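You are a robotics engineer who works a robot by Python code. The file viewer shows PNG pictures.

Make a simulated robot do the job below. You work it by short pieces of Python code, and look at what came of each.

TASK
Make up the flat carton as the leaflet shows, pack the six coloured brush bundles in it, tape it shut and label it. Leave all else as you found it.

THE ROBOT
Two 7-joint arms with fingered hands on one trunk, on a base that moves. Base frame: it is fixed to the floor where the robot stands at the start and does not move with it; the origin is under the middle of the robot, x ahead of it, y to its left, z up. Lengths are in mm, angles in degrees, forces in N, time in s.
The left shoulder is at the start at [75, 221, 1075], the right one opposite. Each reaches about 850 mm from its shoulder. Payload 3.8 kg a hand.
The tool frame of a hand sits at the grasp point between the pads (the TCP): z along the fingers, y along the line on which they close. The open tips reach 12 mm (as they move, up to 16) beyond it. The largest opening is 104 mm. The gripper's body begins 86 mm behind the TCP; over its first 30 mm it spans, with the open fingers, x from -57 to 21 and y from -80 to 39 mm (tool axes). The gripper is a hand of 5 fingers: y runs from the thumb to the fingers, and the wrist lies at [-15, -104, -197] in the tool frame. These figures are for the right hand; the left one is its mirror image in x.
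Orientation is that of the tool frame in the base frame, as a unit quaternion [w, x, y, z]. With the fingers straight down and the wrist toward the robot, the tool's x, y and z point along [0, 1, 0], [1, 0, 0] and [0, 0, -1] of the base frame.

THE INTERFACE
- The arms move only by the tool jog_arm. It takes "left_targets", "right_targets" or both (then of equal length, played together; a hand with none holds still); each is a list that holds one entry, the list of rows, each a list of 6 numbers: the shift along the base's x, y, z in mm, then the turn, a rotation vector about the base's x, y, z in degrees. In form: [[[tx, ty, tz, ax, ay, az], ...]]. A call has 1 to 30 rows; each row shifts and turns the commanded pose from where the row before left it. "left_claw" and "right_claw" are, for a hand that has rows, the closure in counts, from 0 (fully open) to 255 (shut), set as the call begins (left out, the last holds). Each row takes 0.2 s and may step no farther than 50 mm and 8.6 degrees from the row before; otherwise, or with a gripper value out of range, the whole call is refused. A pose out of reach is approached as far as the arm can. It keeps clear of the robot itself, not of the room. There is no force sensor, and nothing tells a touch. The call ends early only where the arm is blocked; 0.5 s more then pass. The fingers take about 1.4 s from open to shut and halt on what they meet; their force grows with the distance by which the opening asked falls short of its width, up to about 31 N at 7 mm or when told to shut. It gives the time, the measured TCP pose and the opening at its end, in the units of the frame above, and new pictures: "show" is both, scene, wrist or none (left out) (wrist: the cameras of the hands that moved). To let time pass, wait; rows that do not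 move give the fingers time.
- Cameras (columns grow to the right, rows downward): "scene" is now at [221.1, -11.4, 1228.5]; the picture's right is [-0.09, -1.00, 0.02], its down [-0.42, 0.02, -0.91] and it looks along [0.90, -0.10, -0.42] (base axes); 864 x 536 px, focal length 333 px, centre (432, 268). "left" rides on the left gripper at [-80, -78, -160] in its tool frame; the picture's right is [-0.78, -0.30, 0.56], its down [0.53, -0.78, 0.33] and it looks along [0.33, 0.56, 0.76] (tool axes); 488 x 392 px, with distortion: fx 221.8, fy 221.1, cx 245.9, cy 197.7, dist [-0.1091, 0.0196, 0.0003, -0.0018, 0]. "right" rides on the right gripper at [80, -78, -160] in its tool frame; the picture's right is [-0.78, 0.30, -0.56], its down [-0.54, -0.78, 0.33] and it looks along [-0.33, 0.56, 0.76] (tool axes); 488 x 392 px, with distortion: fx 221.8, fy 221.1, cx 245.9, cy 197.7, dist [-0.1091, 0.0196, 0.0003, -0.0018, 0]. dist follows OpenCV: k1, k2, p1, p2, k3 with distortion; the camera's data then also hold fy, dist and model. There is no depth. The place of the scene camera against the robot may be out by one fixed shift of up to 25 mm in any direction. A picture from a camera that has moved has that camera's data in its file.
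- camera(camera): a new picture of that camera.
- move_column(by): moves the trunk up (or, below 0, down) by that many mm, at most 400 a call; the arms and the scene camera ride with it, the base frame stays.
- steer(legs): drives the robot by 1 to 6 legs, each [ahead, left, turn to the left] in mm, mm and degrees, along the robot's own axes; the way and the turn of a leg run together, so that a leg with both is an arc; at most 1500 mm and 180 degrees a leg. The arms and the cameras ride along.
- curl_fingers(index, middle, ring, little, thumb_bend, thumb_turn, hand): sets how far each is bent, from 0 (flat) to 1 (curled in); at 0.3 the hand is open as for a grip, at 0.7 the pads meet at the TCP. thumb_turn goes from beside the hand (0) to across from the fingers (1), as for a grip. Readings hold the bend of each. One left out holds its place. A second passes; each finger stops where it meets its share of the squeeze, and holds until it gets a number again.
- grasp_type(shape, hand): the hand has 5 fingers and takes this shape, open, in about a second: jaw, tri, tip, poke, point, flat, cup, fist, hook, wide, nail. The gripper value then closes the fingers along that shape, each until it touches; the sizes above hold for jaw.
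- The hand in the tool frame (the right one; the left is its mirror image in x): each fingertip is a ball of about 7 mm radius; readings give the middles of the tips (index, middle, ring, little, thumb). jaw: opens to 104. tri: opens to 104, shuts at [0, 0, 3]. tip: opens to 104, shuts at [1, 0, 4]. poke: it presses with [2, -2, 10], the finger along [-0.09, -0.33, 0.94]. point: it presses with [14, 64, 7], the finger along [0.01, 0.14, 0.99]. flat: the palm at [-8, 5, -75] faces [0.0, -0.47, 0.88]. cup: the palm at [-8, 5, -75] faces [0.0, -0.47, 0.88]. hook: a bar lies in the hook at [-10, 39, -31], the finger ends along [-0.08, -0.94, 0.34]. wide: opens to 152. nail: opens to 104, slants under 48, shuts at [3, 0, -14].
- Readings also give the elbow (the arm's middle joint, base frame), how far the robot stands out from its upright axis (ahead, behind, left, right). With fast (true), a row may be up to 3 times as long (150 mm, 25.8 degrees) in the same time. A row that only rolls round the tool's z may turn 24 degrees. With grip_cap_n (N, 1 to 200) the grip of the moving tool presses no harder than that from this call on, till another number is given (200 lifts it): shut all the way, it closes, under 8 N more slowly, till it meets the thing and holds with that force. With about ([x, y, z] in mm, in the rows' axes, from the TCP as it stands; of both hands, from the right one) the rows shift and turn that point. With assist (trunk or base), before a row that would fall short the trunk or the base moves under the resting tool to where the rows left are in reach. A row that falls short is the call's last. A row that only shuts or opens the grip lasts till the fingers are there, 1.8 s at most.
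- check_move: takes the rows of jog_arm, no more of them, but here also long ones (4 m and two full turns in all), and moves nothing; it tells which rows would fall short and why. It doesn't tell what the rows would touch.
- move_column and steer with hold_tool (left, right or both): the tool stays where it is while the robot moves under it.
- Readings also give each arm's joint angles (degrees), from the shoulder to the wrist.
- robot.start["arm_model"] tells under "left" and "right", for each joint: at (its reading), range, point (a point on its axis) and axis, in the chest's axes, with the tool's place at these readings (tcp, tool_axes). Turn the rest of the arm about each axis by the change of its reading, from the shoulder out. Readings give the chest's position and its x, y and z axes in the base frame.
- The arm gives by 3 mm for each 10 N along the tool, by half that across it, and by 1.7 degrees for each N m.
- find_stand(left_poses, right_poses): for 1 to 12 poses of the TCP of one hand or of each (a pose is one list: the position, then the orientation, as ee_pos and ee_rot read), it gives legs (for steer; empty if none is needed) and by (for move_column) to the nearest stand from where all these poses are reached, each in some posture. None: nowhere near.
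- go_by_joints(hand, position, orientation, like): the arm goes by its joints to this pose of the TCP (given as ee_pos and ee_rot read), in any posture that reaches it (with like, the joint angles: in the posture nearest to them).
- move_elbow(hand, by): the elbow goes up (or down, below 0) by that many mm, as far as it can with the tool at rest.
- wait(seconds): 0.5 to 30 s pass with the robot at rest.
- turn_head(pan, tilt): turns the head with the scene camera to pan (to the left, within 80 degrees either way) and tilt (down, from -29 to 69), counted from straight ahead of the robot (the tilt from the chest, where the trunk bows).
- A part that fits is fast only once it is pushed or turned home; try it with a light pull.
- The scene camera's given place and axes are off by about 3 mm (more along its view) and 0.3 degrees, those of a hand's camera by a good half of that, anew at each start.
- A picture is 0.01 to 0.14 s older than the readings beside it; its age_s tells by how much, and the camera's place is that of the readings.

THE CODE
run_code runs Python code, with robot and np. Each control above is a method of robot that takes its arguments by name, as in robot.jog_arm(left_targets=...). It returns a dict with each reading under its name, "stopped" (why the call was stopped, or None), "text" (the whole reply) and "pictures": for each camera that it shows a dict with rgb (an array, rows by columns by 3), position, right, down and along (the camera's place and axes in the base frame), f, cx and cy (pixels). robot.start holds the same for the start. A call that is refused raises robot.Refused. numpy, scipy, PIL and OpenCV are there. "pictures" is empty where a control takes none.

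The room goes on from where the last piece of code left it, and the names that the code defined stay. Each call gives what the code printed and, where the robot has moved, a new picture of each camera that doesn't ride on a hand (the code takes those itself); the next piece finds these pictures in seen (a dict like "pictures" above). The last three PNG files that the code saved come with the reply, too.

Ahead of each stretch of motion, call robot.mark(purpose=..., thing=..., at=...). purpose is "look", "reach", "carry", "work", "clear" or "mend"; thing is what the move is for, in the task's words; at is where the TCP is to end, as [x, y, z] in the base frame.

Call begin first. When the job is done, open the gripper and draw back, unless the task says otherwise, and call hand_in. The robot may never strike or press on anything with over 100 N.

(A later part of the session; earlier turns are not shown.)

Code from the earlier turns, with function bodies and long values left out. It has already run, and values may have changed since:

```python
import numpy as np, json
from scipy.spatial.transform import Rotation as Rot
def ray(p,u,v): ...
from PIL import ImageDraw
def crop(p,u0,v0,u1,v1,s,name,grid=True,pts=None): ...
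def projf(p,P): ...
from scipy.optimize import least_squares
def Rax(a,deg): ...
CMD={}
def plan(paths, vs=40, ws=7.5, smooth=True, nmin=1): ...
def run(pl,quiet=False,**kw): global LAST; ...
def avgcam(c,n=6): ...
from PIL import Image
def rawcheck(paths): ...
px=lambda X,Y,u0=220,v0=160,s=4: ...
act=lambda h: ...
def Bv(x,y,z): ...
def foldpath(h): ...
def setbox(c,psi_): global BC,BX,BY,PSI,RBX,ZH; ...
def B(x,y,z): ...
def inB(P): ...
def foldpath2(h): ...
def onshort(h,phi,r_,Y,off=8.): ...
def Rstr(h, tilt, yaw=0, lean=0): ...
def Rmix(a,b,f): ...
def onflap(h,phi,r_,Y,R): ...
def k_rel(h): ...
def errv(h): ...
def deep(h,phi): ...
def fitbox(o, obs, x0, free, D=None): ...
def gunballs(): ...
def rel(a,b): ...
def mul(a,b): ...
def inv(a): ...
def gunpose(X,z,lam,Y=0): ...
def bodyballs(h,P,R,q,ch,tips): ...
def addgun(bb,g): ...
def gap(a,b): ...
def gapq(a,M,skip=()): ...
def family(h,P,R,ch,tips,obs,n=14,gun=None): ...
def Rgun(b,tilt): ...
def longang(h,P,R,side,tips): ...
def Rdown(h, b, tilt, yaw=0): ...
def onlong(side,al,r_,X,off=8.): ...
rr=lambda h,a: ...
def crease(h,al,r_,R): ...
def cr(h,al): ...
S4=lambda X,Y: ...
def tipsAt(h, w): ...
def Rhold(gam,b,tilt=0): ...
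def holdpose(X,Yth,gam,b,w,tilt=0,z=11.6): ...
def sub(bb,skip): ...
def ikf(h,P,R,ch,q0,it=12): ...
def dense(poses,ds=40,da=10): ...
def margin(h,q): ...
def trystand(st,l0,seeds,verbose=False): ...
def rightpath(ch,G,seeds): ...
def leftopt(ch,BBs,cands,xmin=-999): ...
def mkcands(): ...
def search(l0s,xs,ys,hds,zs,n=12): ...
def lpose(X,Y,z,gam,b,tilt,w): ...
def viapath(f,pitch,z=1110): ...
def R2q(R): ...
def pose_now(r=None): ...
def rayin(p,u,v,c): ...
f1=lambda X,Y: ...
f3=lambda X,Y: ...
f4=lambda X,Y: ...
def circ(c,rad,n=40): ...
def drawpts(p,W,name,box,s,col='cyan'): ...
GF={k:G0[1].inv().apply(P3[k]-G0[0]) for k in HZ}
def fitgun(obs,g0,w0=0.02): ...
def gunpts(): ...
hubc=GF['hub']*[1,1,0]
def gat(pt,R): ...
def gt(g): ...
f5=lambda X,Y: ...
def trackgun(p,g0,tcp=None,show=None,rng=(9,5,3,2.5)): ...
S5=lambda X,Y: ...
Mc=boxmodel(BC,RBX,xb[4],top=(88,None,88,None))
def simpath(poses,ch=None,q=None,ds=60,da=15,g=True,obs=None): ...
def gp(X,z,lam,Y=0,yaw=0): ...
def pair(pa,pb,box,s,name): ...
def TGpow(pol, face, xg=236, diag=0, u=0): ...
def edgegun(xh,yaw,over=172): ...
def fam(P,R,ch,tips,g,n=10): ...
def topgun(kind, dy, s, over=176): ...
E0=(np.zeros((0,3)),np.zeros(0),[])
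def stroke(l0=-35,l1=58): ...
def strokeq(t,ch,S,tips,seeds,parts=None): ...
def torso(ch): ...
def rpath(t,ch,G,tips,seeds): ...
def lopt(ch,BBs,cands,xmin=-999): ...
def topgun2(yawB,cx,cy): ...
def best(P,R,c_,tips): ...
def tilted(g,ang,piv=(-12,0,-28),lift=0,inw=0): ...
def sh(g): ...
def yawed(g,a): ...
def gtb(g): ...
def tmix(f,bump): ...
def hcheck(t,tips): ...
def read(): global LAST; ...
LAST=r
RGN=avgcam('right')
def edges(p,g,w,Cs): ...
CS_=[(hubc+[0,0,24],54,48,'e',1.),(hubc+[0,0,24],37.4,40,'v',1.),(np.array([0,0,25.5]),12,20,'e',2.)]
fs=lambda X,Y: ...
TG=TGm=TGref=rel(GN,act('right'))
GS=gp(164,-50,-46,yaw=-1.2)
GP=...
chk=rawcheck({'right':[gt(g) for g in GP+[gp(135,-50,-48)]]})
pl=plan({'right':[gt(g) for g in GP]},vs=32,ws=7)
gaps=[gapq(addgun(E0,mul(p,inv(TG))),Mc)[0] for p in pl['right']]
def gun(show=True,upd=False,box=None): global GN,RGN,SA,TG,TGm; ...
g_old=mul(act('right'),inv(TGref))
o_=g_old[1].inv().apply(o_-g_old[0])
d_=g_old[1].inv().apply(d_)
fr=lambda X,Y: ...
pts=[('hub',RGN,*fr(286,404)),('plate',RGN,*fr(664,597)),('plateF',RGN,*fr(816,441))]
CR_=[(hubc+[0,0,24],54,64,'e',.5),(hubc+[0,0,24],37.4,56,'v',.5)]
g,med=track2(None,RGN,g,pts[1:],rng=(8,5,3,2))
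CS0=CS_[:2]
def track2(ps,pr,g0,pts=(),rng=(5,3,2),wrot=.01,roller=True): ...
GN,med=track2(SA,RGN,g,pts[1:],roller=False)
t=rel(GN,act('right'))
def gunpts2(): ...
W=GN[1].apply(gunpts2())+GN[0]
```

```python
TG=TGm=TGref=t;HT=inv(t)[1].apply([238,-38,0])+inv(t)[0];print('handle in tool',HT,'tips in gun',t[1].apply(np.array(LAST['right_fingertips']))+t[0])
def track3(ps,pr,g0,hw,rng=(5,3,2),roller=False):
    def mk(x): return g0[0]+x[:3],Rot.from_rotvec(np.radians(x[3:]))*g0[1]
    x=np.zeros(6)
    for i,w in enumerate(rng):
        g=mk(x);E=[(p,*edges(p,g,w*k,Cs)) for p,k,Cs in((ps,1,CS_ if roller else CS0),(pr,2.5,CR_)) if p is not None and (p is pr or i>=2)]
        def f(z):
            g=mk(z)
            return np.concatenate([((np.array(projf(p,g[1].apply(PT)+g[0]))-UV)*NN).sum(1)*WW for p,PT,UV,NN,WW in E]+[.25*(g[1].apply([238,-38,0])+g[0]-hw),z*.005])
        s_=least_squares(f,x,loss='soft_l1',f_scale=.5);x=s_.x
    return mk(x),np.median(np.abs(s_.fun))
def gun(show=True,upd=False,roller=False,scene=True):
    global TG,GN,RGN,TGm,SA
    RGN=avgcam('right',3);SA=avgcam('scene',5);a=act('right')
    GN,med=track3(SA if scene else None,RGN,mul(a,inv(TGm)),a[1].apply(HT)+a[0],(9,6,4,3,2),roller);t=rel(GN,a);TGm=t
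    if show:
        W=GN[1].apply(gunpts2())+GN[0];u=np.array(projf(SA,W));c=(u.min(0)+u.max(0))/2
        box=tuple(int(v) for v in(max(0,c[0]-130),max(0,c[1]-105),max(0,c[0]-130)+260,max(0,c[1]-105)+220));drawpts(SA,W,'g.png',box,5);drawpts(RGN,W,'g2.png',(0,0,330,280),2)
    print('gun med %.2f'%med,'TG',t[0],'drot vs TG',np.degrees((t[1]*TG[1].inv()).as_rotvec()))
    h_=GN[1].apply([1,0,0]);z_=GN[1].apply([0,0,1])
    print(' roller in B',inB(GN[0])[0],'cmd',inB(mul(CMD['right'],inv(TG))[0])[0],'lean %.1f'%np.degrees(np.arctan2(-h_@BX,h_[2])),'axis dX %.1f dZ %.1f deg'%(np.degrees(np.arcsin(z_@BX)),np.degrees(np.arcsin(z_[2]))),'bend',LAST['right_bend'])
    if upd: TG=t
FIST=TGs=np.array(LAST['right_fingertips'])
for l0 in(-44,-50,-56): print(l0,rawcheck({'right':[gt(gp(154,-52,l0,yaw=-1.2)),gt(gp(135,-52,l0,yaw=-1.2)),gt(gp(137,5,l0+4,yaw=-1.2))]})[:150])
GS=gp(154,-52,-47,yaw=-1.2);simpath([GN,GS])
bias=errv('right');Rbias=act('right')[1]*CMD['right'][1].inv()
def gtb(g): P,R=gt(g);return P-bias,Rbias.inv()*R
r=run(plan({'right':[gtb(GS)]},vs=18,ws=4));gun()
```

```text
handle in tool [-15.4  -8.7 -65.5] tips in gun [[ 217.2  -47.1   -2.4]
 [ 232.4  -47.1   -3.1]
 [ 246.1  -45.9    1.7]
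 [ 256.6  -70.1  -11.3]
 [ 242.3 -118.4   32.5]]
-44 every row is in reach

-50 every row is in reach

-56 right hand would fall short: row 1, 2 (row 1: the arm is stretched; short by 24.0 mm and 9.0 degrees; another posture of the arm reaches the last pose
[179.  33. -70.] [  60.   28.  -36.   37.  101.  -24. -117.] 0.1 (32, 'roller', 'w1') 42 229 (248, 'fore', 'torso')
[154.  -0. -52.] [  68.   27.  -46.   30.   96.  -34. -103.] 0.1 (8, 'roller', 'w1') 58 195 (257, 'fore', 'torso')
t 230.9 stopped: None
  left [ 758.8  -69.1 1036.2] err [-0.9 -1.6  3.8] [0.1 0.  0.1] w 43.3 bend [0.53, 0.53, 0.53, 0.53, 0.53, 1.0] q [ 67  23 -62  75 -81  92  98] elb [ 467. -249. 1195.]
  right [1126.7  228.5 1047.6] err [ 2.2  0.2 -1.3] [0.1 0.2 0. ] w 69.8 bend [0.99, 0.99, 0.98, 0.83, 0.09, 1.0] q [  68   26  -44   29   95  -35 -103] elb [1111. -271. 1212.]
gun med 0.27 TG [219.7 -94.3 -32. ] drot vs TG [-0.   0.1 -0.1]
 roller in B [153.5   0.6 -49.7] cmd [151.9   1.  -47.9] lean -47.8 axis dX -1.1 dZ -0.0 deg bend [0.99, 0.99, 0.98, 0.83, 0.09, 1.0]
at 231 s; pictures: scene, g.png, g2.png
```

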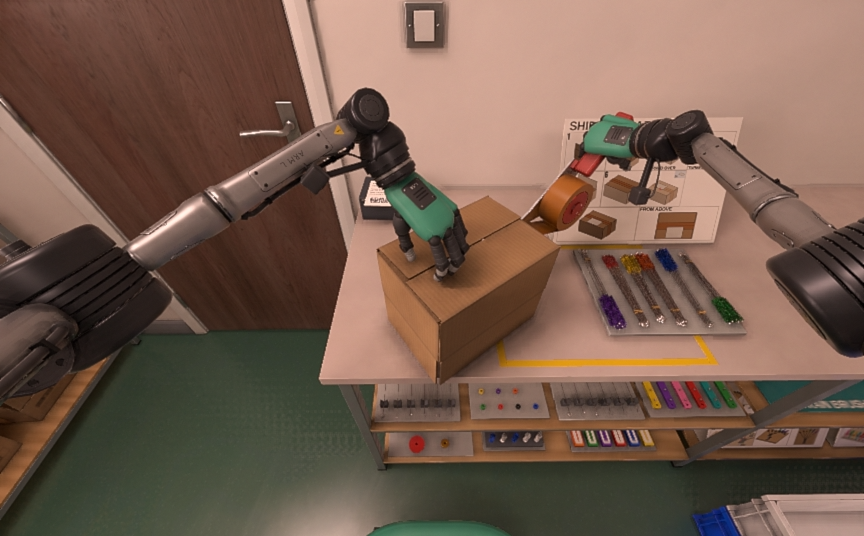

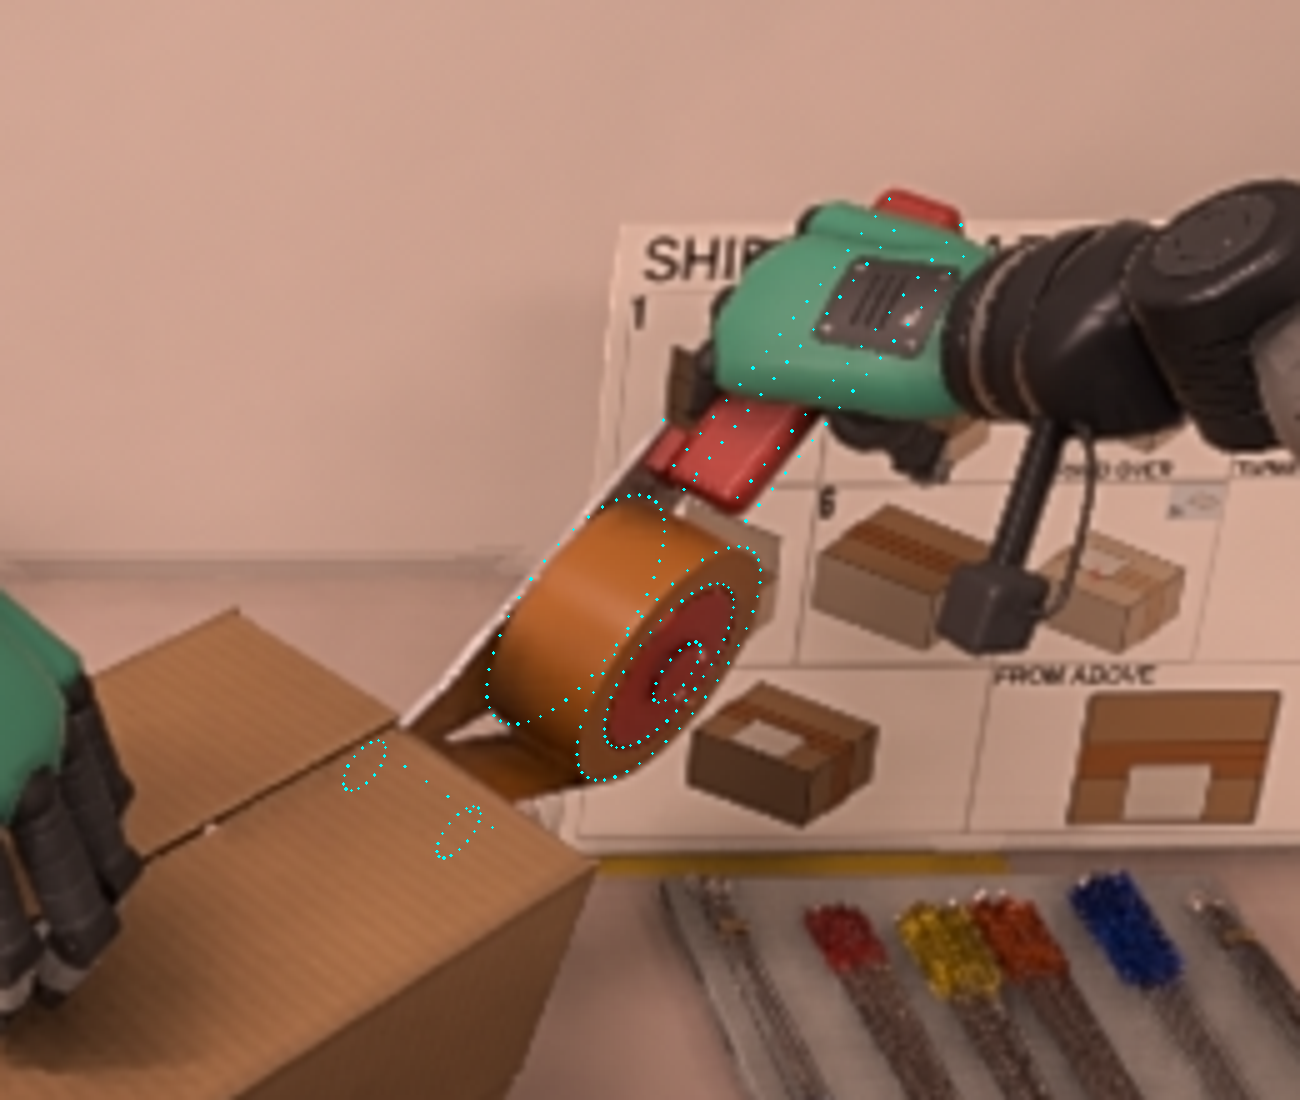

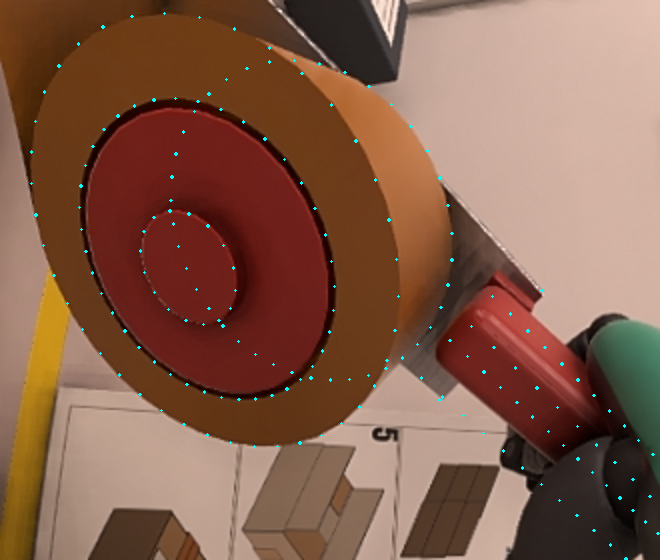

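```python
e0=errv('right');er0=act('right')[1]*CMD['right'][1].inv();SA0=SA
def force():
    e=errv('right')-e0;w=np.degrees((act('right')[1]*CMD['right'][1].inv()*er0.inv()).as_rotvec())
    print(' give: lin(B)',np.round([e@BX,e@BY,e[2]],1),'rot(B)',np.round([w@BX,w@BY,w[2]],2),'-> Nm',np.round(np.array([w@BX,w@BY,w[2]])/1.7,2))
robot.mark(purpose='work',thing='tape',at=[float(v) for v in gt(gp(136,-52,-48))[0]])
Pl,Rl=CMD['left']
r=run(plan({'right':[gtb(gp(136,-52,-48,yaw=-1.5))],'left':[(Pl-[0,0,1.5],Rl)]},vs=4,ws=4));force();gun()
pair(SA0,SA,(370,180,600,390),3.5,'c1.png')
```

```text
t 232.4 stopped: None
  left [ 759.8  -68.7 1036.6] err [ 0.1 -1.2  5.7] [-0.1 -0.  -0. ] w 44.1 bend [0.54, 0.53, 0.53, 0.53, 0.52, 1.0] q [ 67  23 -62  75 -81  92  98] elb [ 467. -248. 1195.]
  right [1114.8  218.8 1043.5] err [ 3.   1.  -1.4] [ 0.3 -0.3  0.2] w 69.5 bend [0.99, 0.99, 0.98, 0.83, 0.09, 1.0] q [ 66  30 -49  39  93 -33 -94] elb [1128. -283. 1203.]
 give: lin(B) [ 1.2  0.2 -0.2] rot(B) [-0.1 -0.6  0.1] -> Nm [-0.1 -0.3  0.1]
gun med 0.30 TG [217.9 -94.  -32. ] drot vs TG [-1.   0.1 -1.3]
 roller in B [141.1  -1.7 -56.4] cmd [133.9   1.  -47.9] lean -47.0 axis dX -0.6 dZ -0.6 deg bend [0.99, 0.99, 0.98, 0.83, 0.09, 1.0]
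at 232 s; pictures: scene, g.png, g2.png, c1.png
```

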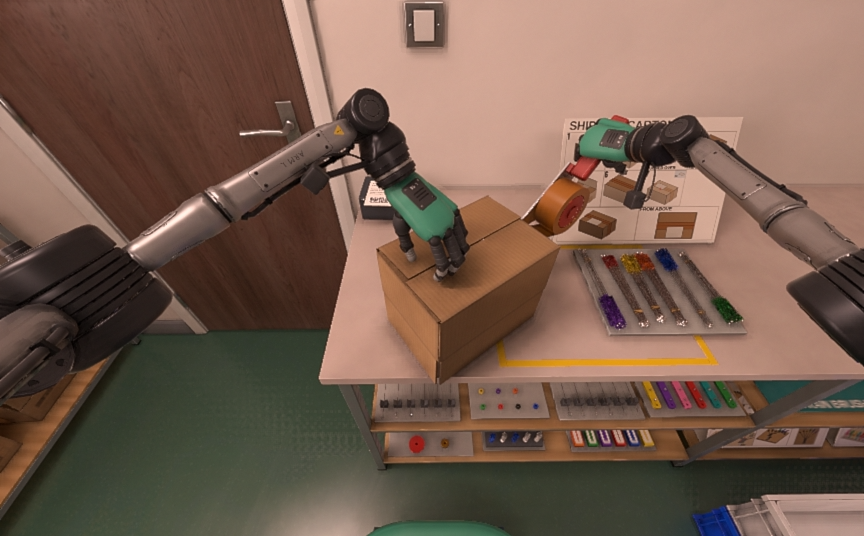

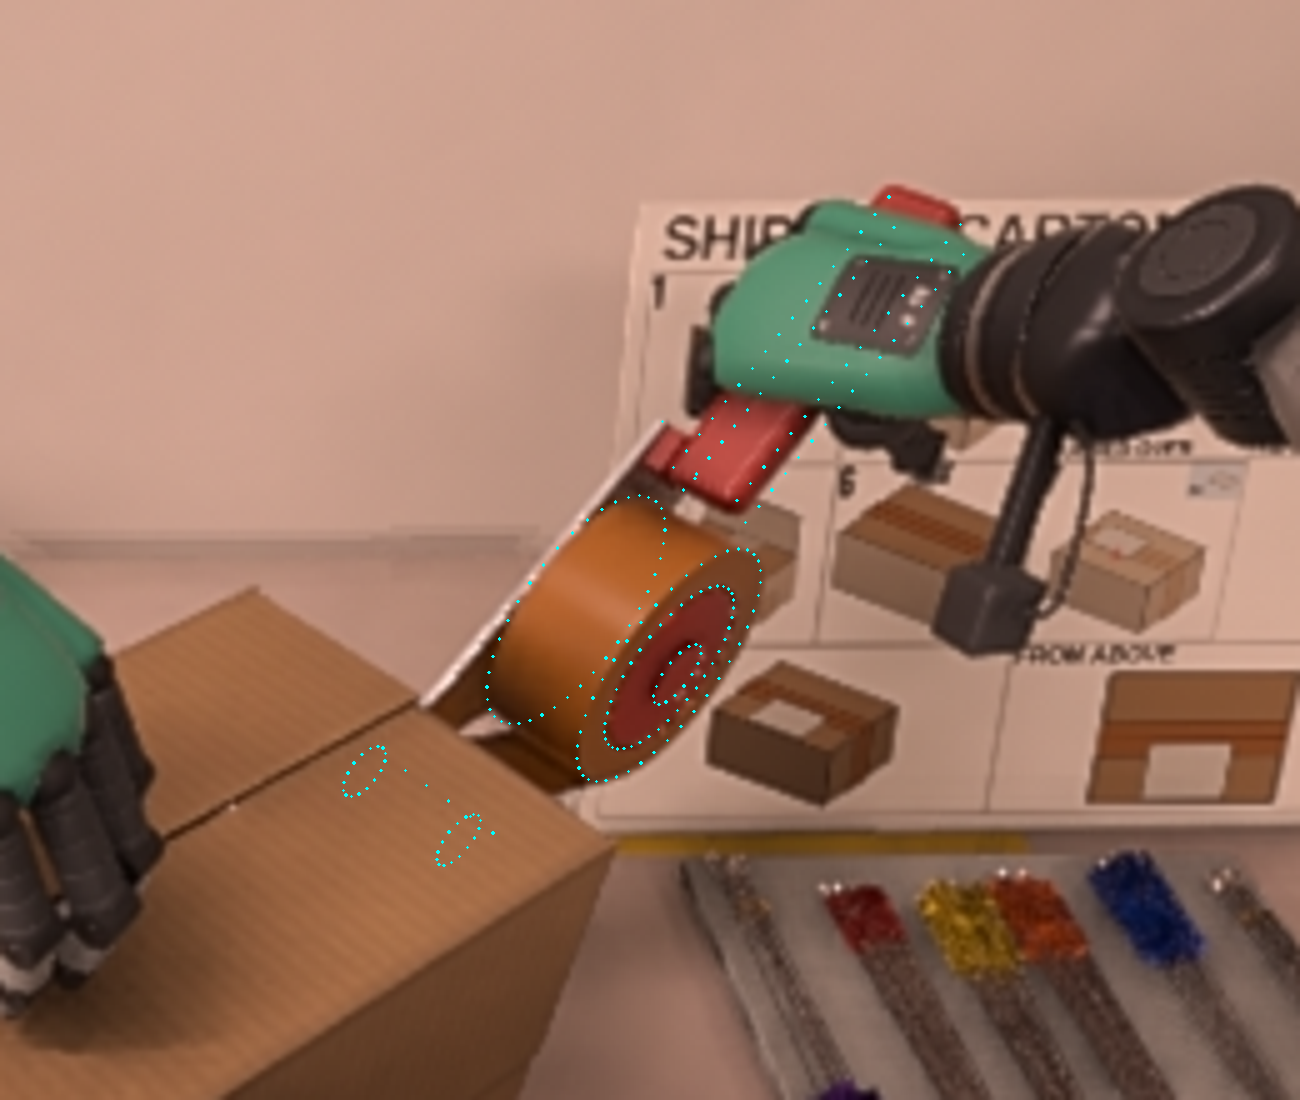

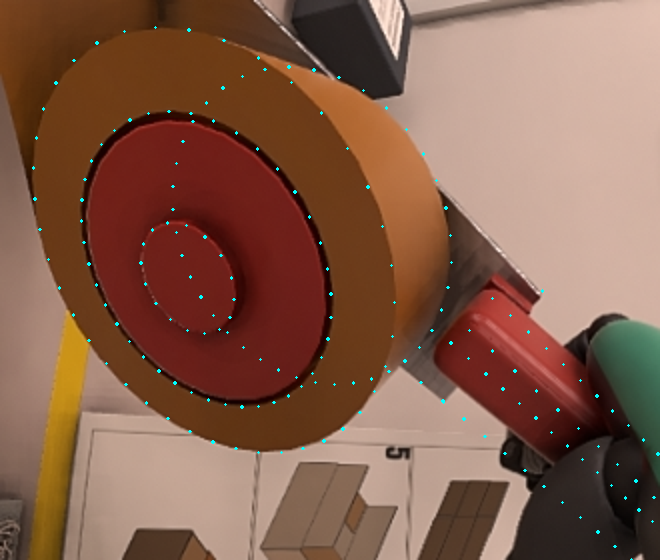

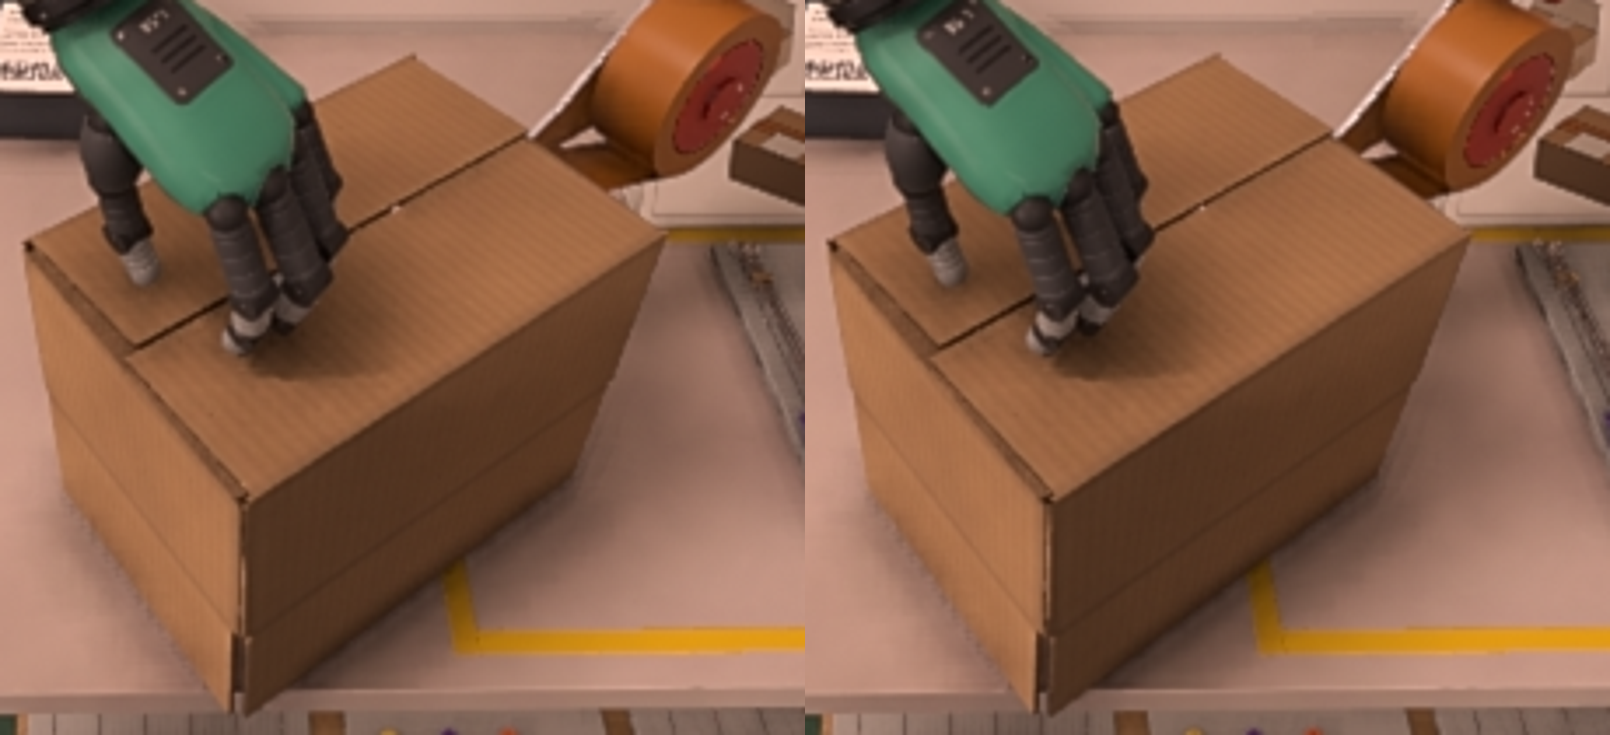

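```python
r=run(plan({'right':[gtb(gp(130.5,-49,-48,1,-1.5))]},vs=3,ws=4));force();gun(False);RGa=RGN
r=run(plan({'right':[gtb(gp(130.5,-6,-46,1,-1.5))]},vs=6,ws=4));force();gun()
pair(RGa,RGN,(0,0,200,160),4,'c1.png')
```

```text
t 233.5 stopped: None
  left [ 759.6  -69.2 1036.8] err [-0.1 -1.7  5.9] [0. 0. 0.] w 43.2 bend [0.54, 0.53, 0.53, 0.53, 0.53, 1.0] q [ 67  23 -62  75 -81  92  98] elb [ 467. -248. 1195.]
  right [1111.8  217.3 1046.9] err [ 5.   1.9 -1. ] [ 0.5 -0.8  0.1] w 69.0 bend [0.99, 0.99, 0.98, 0.83, 0.09, 1.0] q [ 65  32 -50  42  92 -32 -90] elb [1137. -290. 1195.]
 give: lin(B) [ 3.4 -0.3  0.2] rot(B) [-0.2 -1.1  0. ] -> Nm [-0.1 -0.7  0. ]
gun med 0.23 TG [216.8 -94.4 -32.2] drot vs TG [-1.2 -0.3 -2.6]
 roller in B [141.2  -2.9 -59.1] cmd [128.4   2.  -44.9] lean -45.1 axis dX -0.3 dZ -0.4 deg bend [0.99, 0.99, 0.98, 0.83, 0.09, 1.0]
t 235.8 stopped: None
  left [ 758.6  -68.8 1037. ] err [-1.1 -1.3  6.1] [-0.1 -0.1 -0.2] w 41.8 bend [0.54, 0.53, 0.53, 0.53, 0.55, 1.0] q [ 67  23 -62  75 -81  92  98] elb [ 470. -250. 1192.]
  right [1108.2  214.6 1095.4] err [ 3.8  0.8 -3.4] [ 0.3 -0.8 -0.1] w 68.7 bend [0.99, 0.99, 0.98, 0.83, 0.09, 1.0] q [ 68  36 -53  50  84 -33 -79] elb [1156. -294. 1213.]
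 give: lin(B) [ 1.7 -0.5 -2.1] rot(B) [-0.4 -1.  -0.1] -> Nm [-0.2 -0.6 -0.1]
gun med 0.27 TG [215.5 -94.5 -30.4] drot vs TG [-1.3 -0.7 -2.9]
 roller in B [140.9  -2.4 -17.4] cmd [128.3   2.   -1.9] lean -43.0 axis dX -0.1 dZ -0.0 deg bend [0.99, 0.99, 0.98, 0.83, 0.09, 1.0]
at 236 s; pictures: scene, g.png, g2.png, c1.png
```

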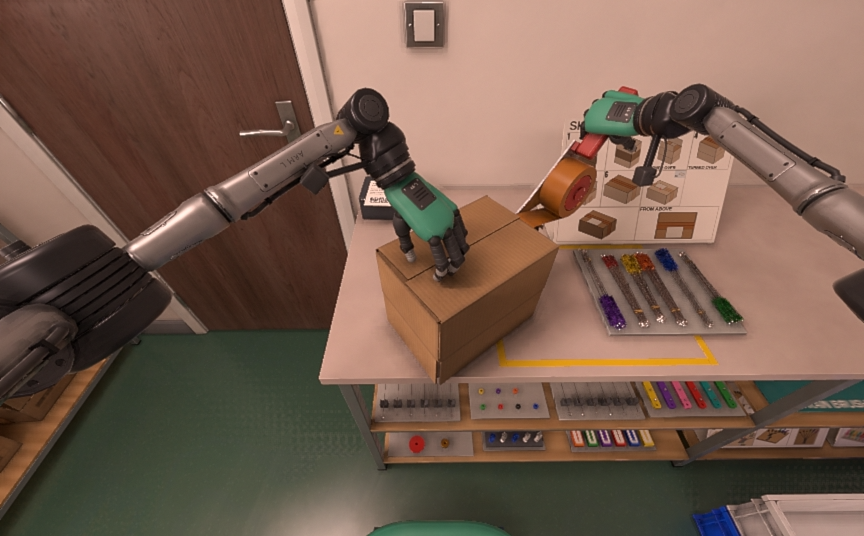

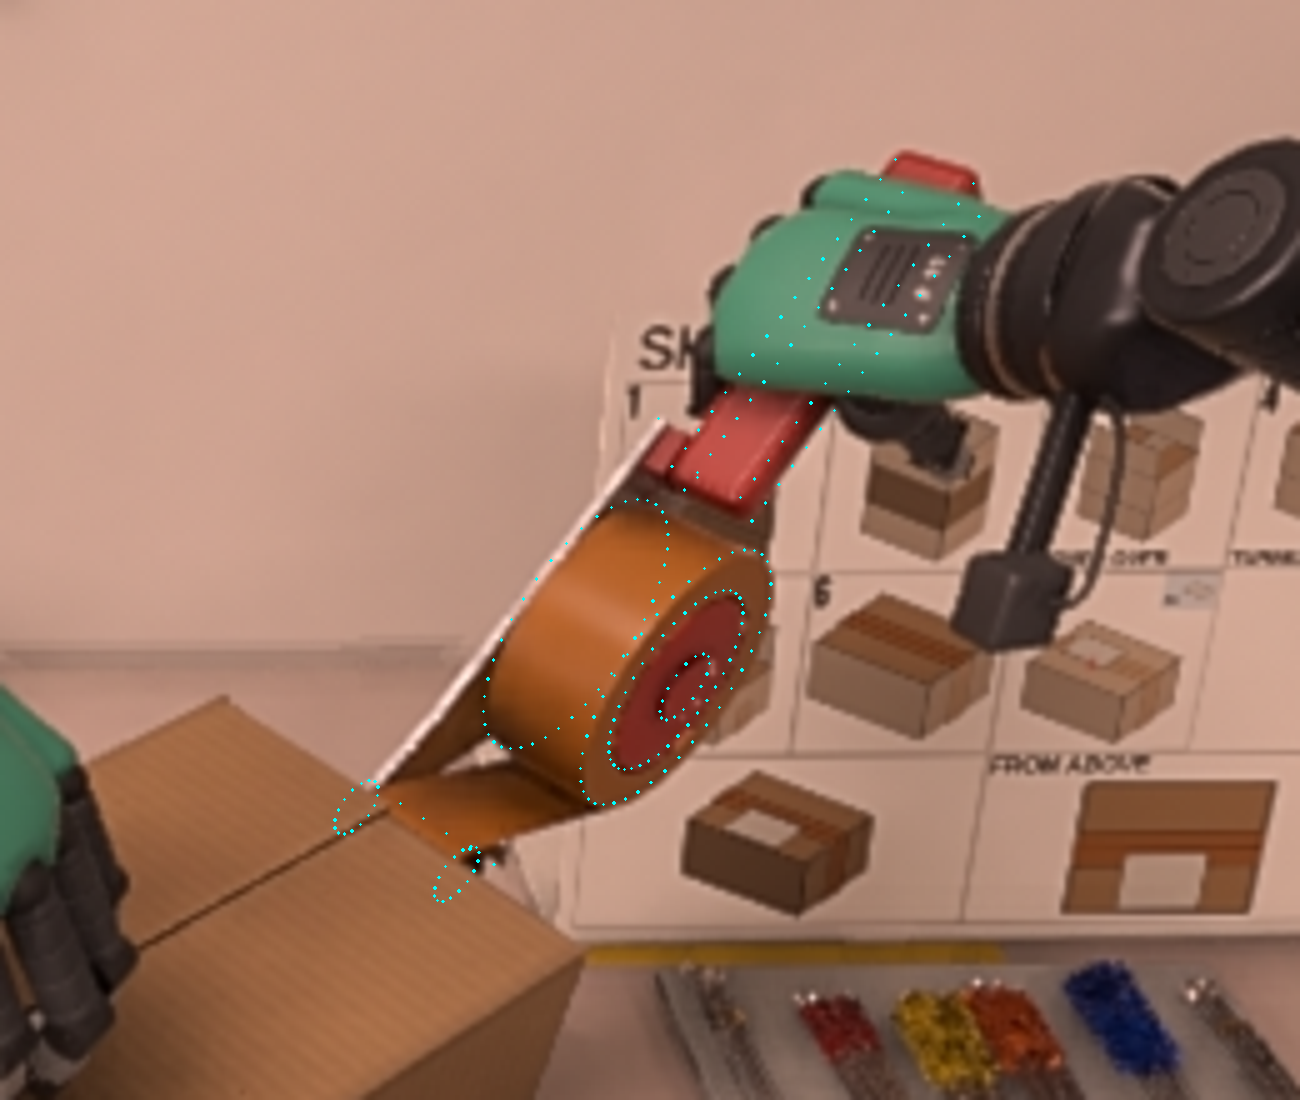

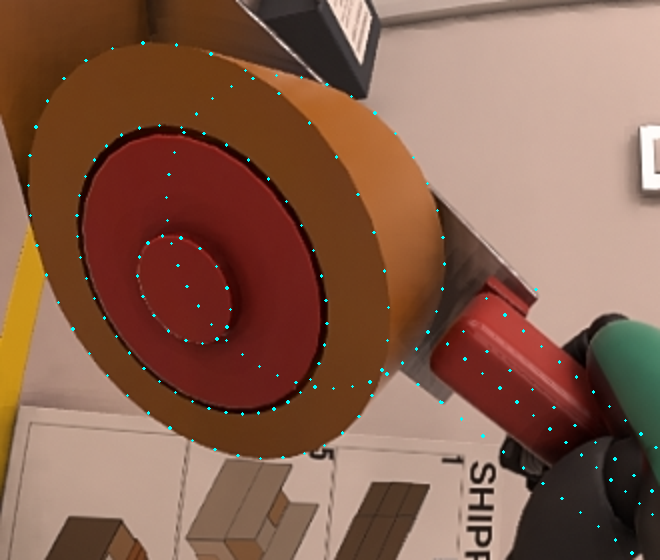

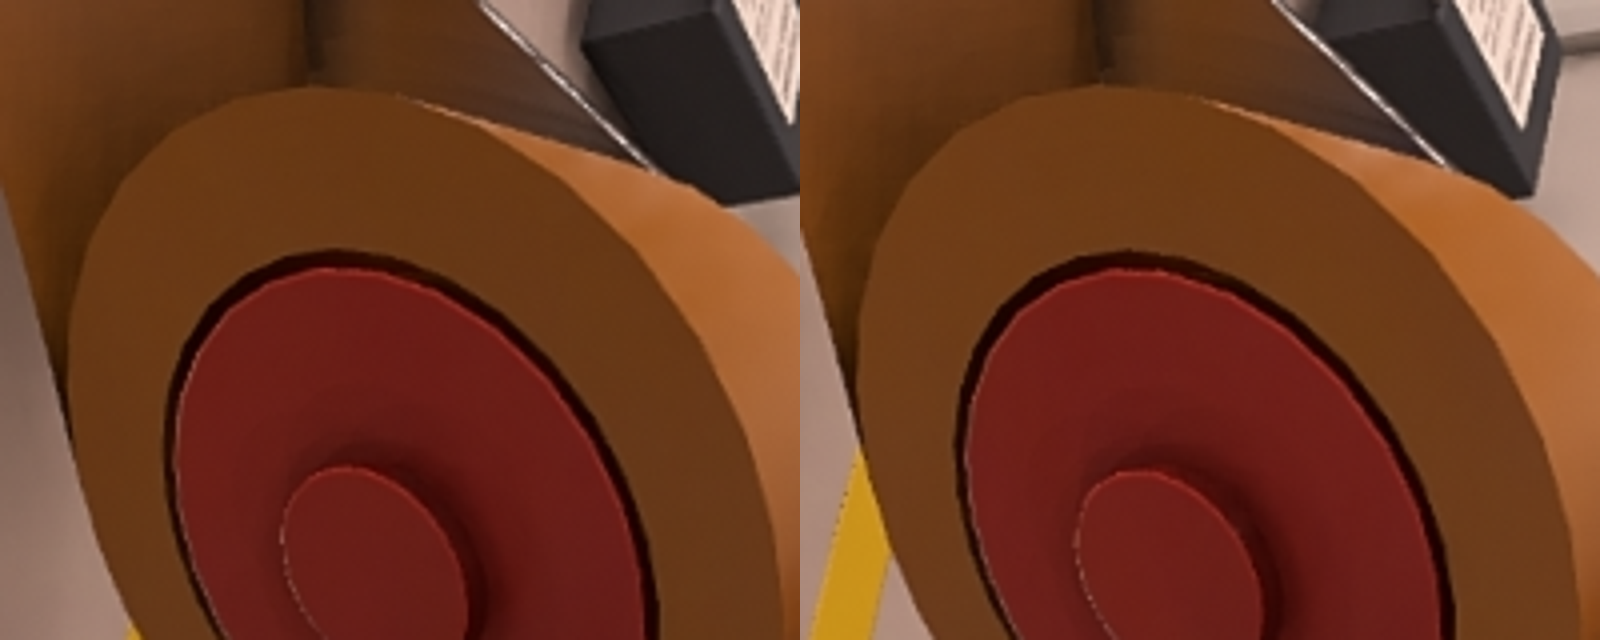

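```python
SA=avgcam('scene',12)
im=Image.fromarray((255*(SA['rgb']/255.)**.7).astype(np.uint8)).crop((505,195,565,245)).resize((1200,1000),Image.BICUBIC);d=ImageDraw.Draw(im)
for pt,col in[([11,-26,24.5],'cyan'),([0,0,25.5],'lime'),([-8,-9,24],'yellow'),([20,-15,24.5],'blue')]:
    u,v=projf(SA,(GN[0]+GN[1].apply(pt))[None])[0];x=(u+.5-505)*20;y=(v+.5-195)*20;d.ellipse([x-5,y-5,x+5,y+5],outline=col)
im.save('c1.png')
```

```text
at 236 s; pictures: c1.png
```

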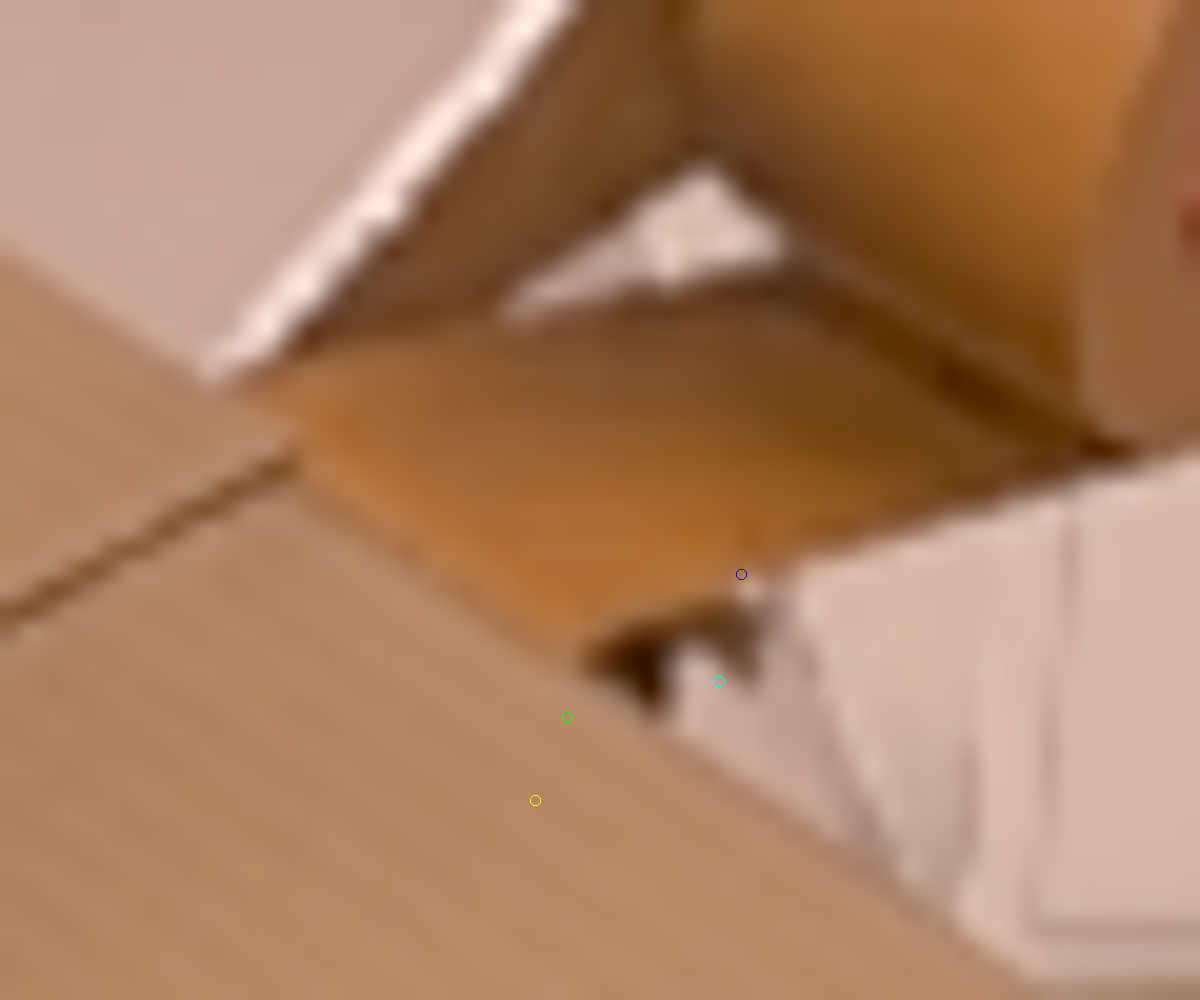

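```python
def loaded(X,z,lam,Fn,phi,Ft=1.0,Y=0,yaw=0,k1=430,k2=588):
    # commanded tool pose so that the loaded gun has its roller at (X,Y,z); phi: surface normal, 0 = +BX, 90 = up, 180 = -BX
    a=np.radians(phi);n=Bv(np.cos(a),0,np.sin(a));t=Bv(-np.sin(a),0,np.cos(a));Fv=Fn*n-Ft*t
    g=gp(X,z,lam,Y,yaw);ax=g[1].apply([0,0,1]);Hc=g[0]+g[1].apply([238,-38,0]);P,R=mul(g,TG)
    d1=np.cross(g[0]-Hc,Fv)@ax/k1;R1=Rax(ax,-d1);P,R=Hc+R1.apply(P-Hc),R1*R
    d2=np.cross(g[0]-P,Fv)@ax/k2;R=Rax(ax,-d2)*R;P=P-.35*Fv
    return P-bias,Rbias.inv()*R
P,R=loaded(140.9,-17.4,-43,7,0,1.,Y=-1,yaw=-1.5);print('model vs cmd',inB(P)-inB(CMD['right'][0]),np.degrees((R*CMD['right'][1].inv()).as_rotvec()))
SEQ=[(141,-2,-42,6,0),(139.5,6,-41,5,28),(135,12,-39,4.5,55),(129,16.8,-36,5.5,75),(121,17.4,-31,8,90),(102,17.4,-20,9,90)]
path=[loaded(*s,Y=1,yaw=y_) for s,y_ in zip(SEQ,(-1.5,-1.3,-1,-.5,0,0))]
for p in path: print(inB(mul(p,inv(TG))[0])[0])
print(rawcheck({'right':path}))
robot.mark(purpose='work',thing='tape',at=[float(v) for v in path[-1][0]])
r=run(plan({'right':path},vs=8,ws=2));force();gun(roller=True);crop(SA,440,150,600,290,7,'c1.png')
```

```text
model vs cmd [[ 0.6 -1.8 -0.8]] [-0.8  1.1 -0. ]
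[128.1   2.2  16.2]
[131.9   2.   14.4]
[132.3   1.9  13. ]
[131.4   1.8  11.2]
[132.    1.8   3.8]
[112.5   1.8   7.5]
every row is in reach

t 240.3 stopped: None
  left [ 757.6  -68.9 1037.3] err [-2.1 -1.4  6.4] [-0.1 -0.  -0.2] w 44.8 bend [0.53, 0.53, 0.53, 0.53, 0.52, 1.0] q [ 67  23 -62  75 -81  92  98] elb [ 466. -248. 1192.]
  right [1033.7  167.8 1210.8] err [4.3 0.1 0.7] [ 1.1 -1.2 -0.2] w 68.4 bend [0.98, 0.98, 0.98, 0.83, 0.09, 1.0] q [ 68  46 -59  89  31 -37 -42] elb [1190. -322. 1222.]
 give: lin(B) [ 1.7 -1.3  2. ] rot(B) [-0.  -1.8 -0.3] -> Nm [-0.  -1.1 -0.2]
gun med 0.36 TG [216.3 -95.1 -30.1] drot vs TG [-1.8 -0.9 -5.4]
 roller in B [140.7  -3.4  -6.2] cmd [112.5   1.8   7.5] lean -9.5 axis dX 1.9 dZ 0.6 deg bend [0.98, 0.98, 0.98, 0.83, 0.09, 1.0]
at 240 s; pictures: scene, g.png, g2.png, c1.png
```

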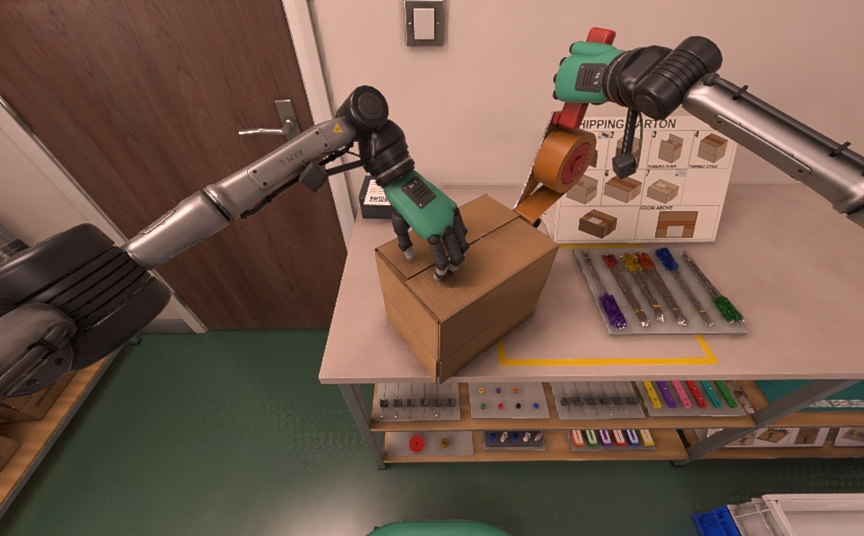

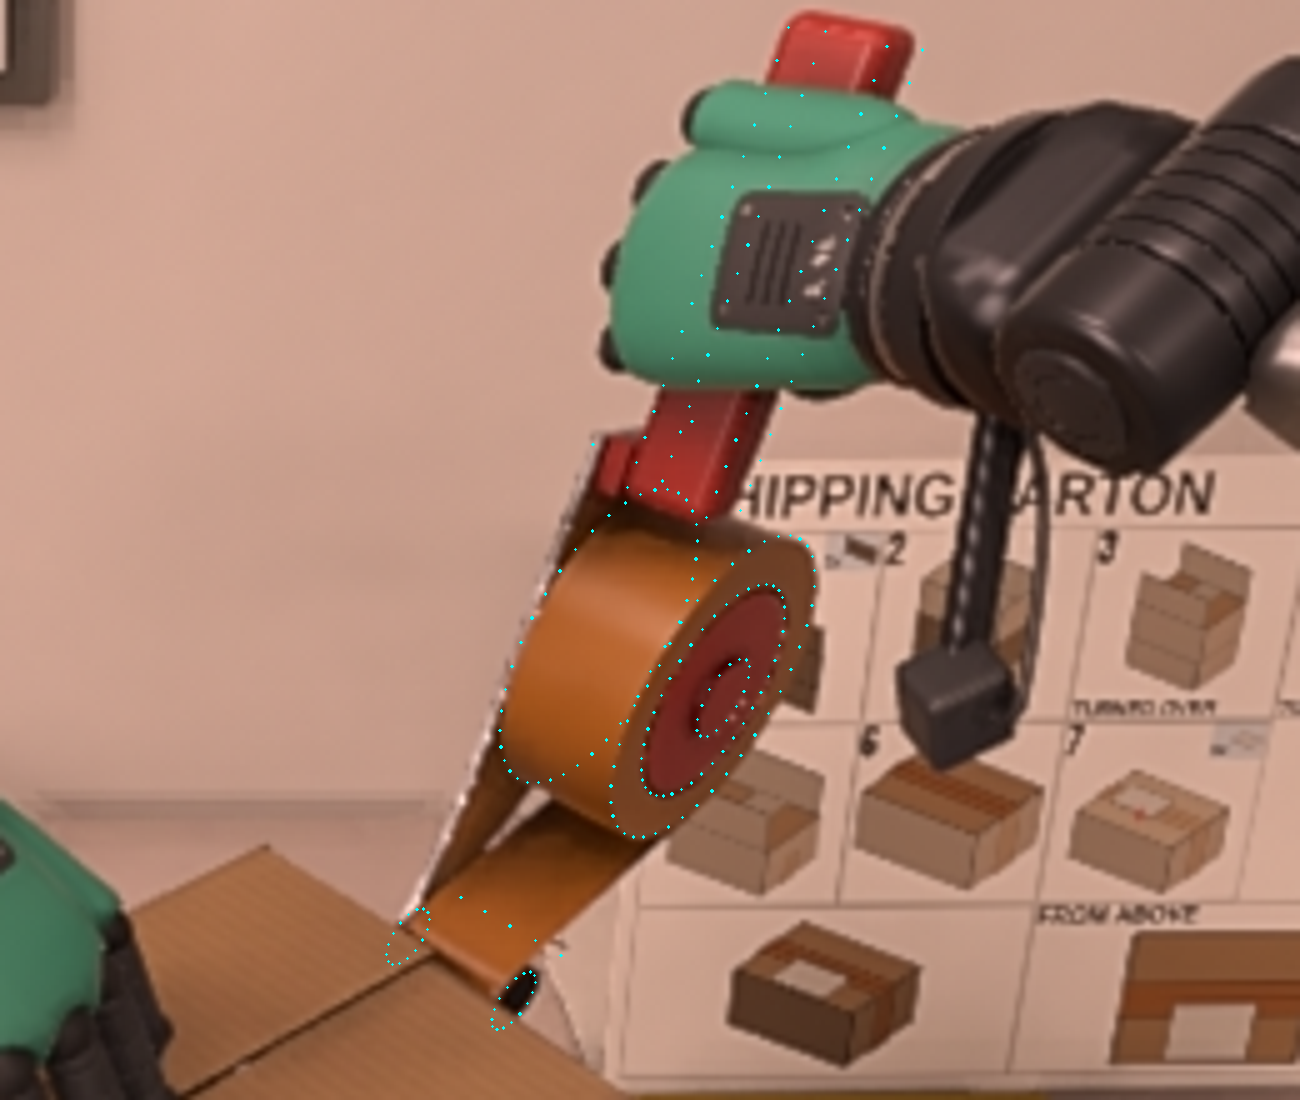

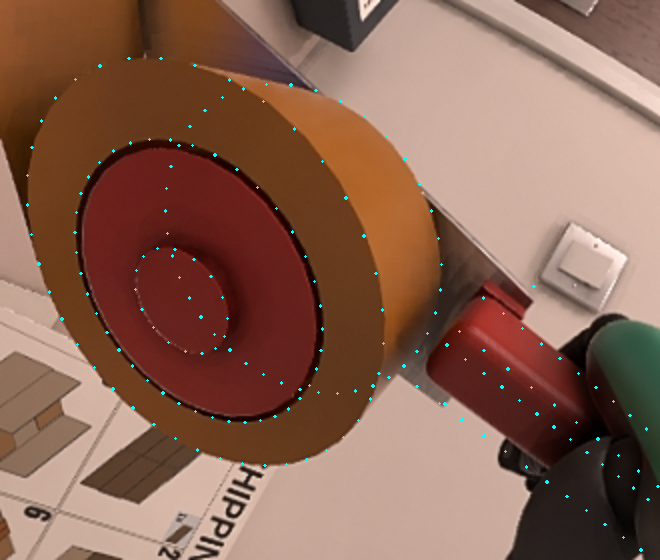

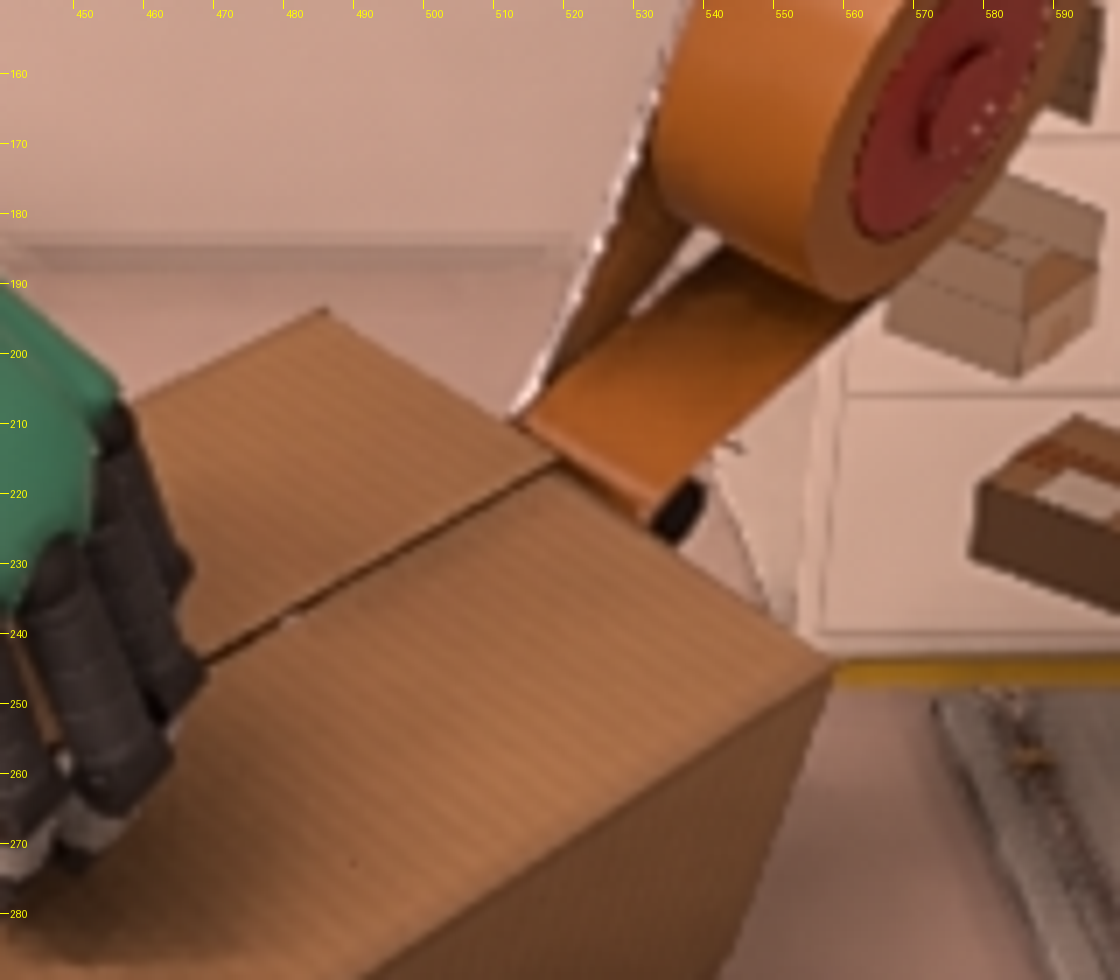

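```python
def gtb(g): P,R=gt(g);return P-bias,Rbias.inv()*R
def U(X,z,lam,Y=2,yaw=0): return gtb(gp(X,z,lam,Y,yaw))
u=mul((CMD['right'][0]+bias,Rbias*CMD['right'][1]),inv(TG));h_=u[1].apply([1,0,0]);print('U now',inB(u[0]),np.degrees(np.arctan2(-h_@BX,h_[2])))
path=[U(124,11,-18,3,-1),U(124,18,-18,3,-.5),U(119,16,-17,3),U(110,9,-15,3)]
r=run(plan({'right':path},vs=5,ws=2));force();gun(roller=True);crop(SA,440,150,600,290,7,'c1.png')
```

```text
U now [[116.    1.    4.4]] -15.809022873311942
t 242.9 stopped: None
  left [ 759.8  -69.8 1036.1] err [ 0.1 -2.3  5.2] [-0.1 -0.3 -0.2] w 43.8 bend [0.53, 0.53, 0.53, 0.53, 0.53, 1.0] q [ 67  23 -62  75 -81  92  98] elb [ 466. -248. 1192.]
  right [1026.   164.9 1222. ] err [4.8 0.6 5.2] [ 0.5 -0.2  0.4] w 68.5 bend [0.98, 0.98, 0.98, 0.83, 0.09, 1.0] q [ 69  46 -58  90  32 -39 -42] elb [1190. -320. 1225.]
 give: lin(B) [ 2.4 -1.2  6.5] rot(B) [ 0.2 -0.6  0.3] -> Nm [ 0.1 -0.3  0.2]
gun med 0.43 TG [214.6 -98.  -30.7] drot vs TG [-2.  -0.2 -5.3]
 roller in B [128.7  -0.3   7.9] cmd [106.5   3.8  12.1] lean -10.0 axis dX 2.5 dZ -0.4 deg bend [0.98, 0.98, 0.98, 0.83, 0.09, 1.0]
at 243 s; pictures: scene, g.png, g2.png, c1.png
```

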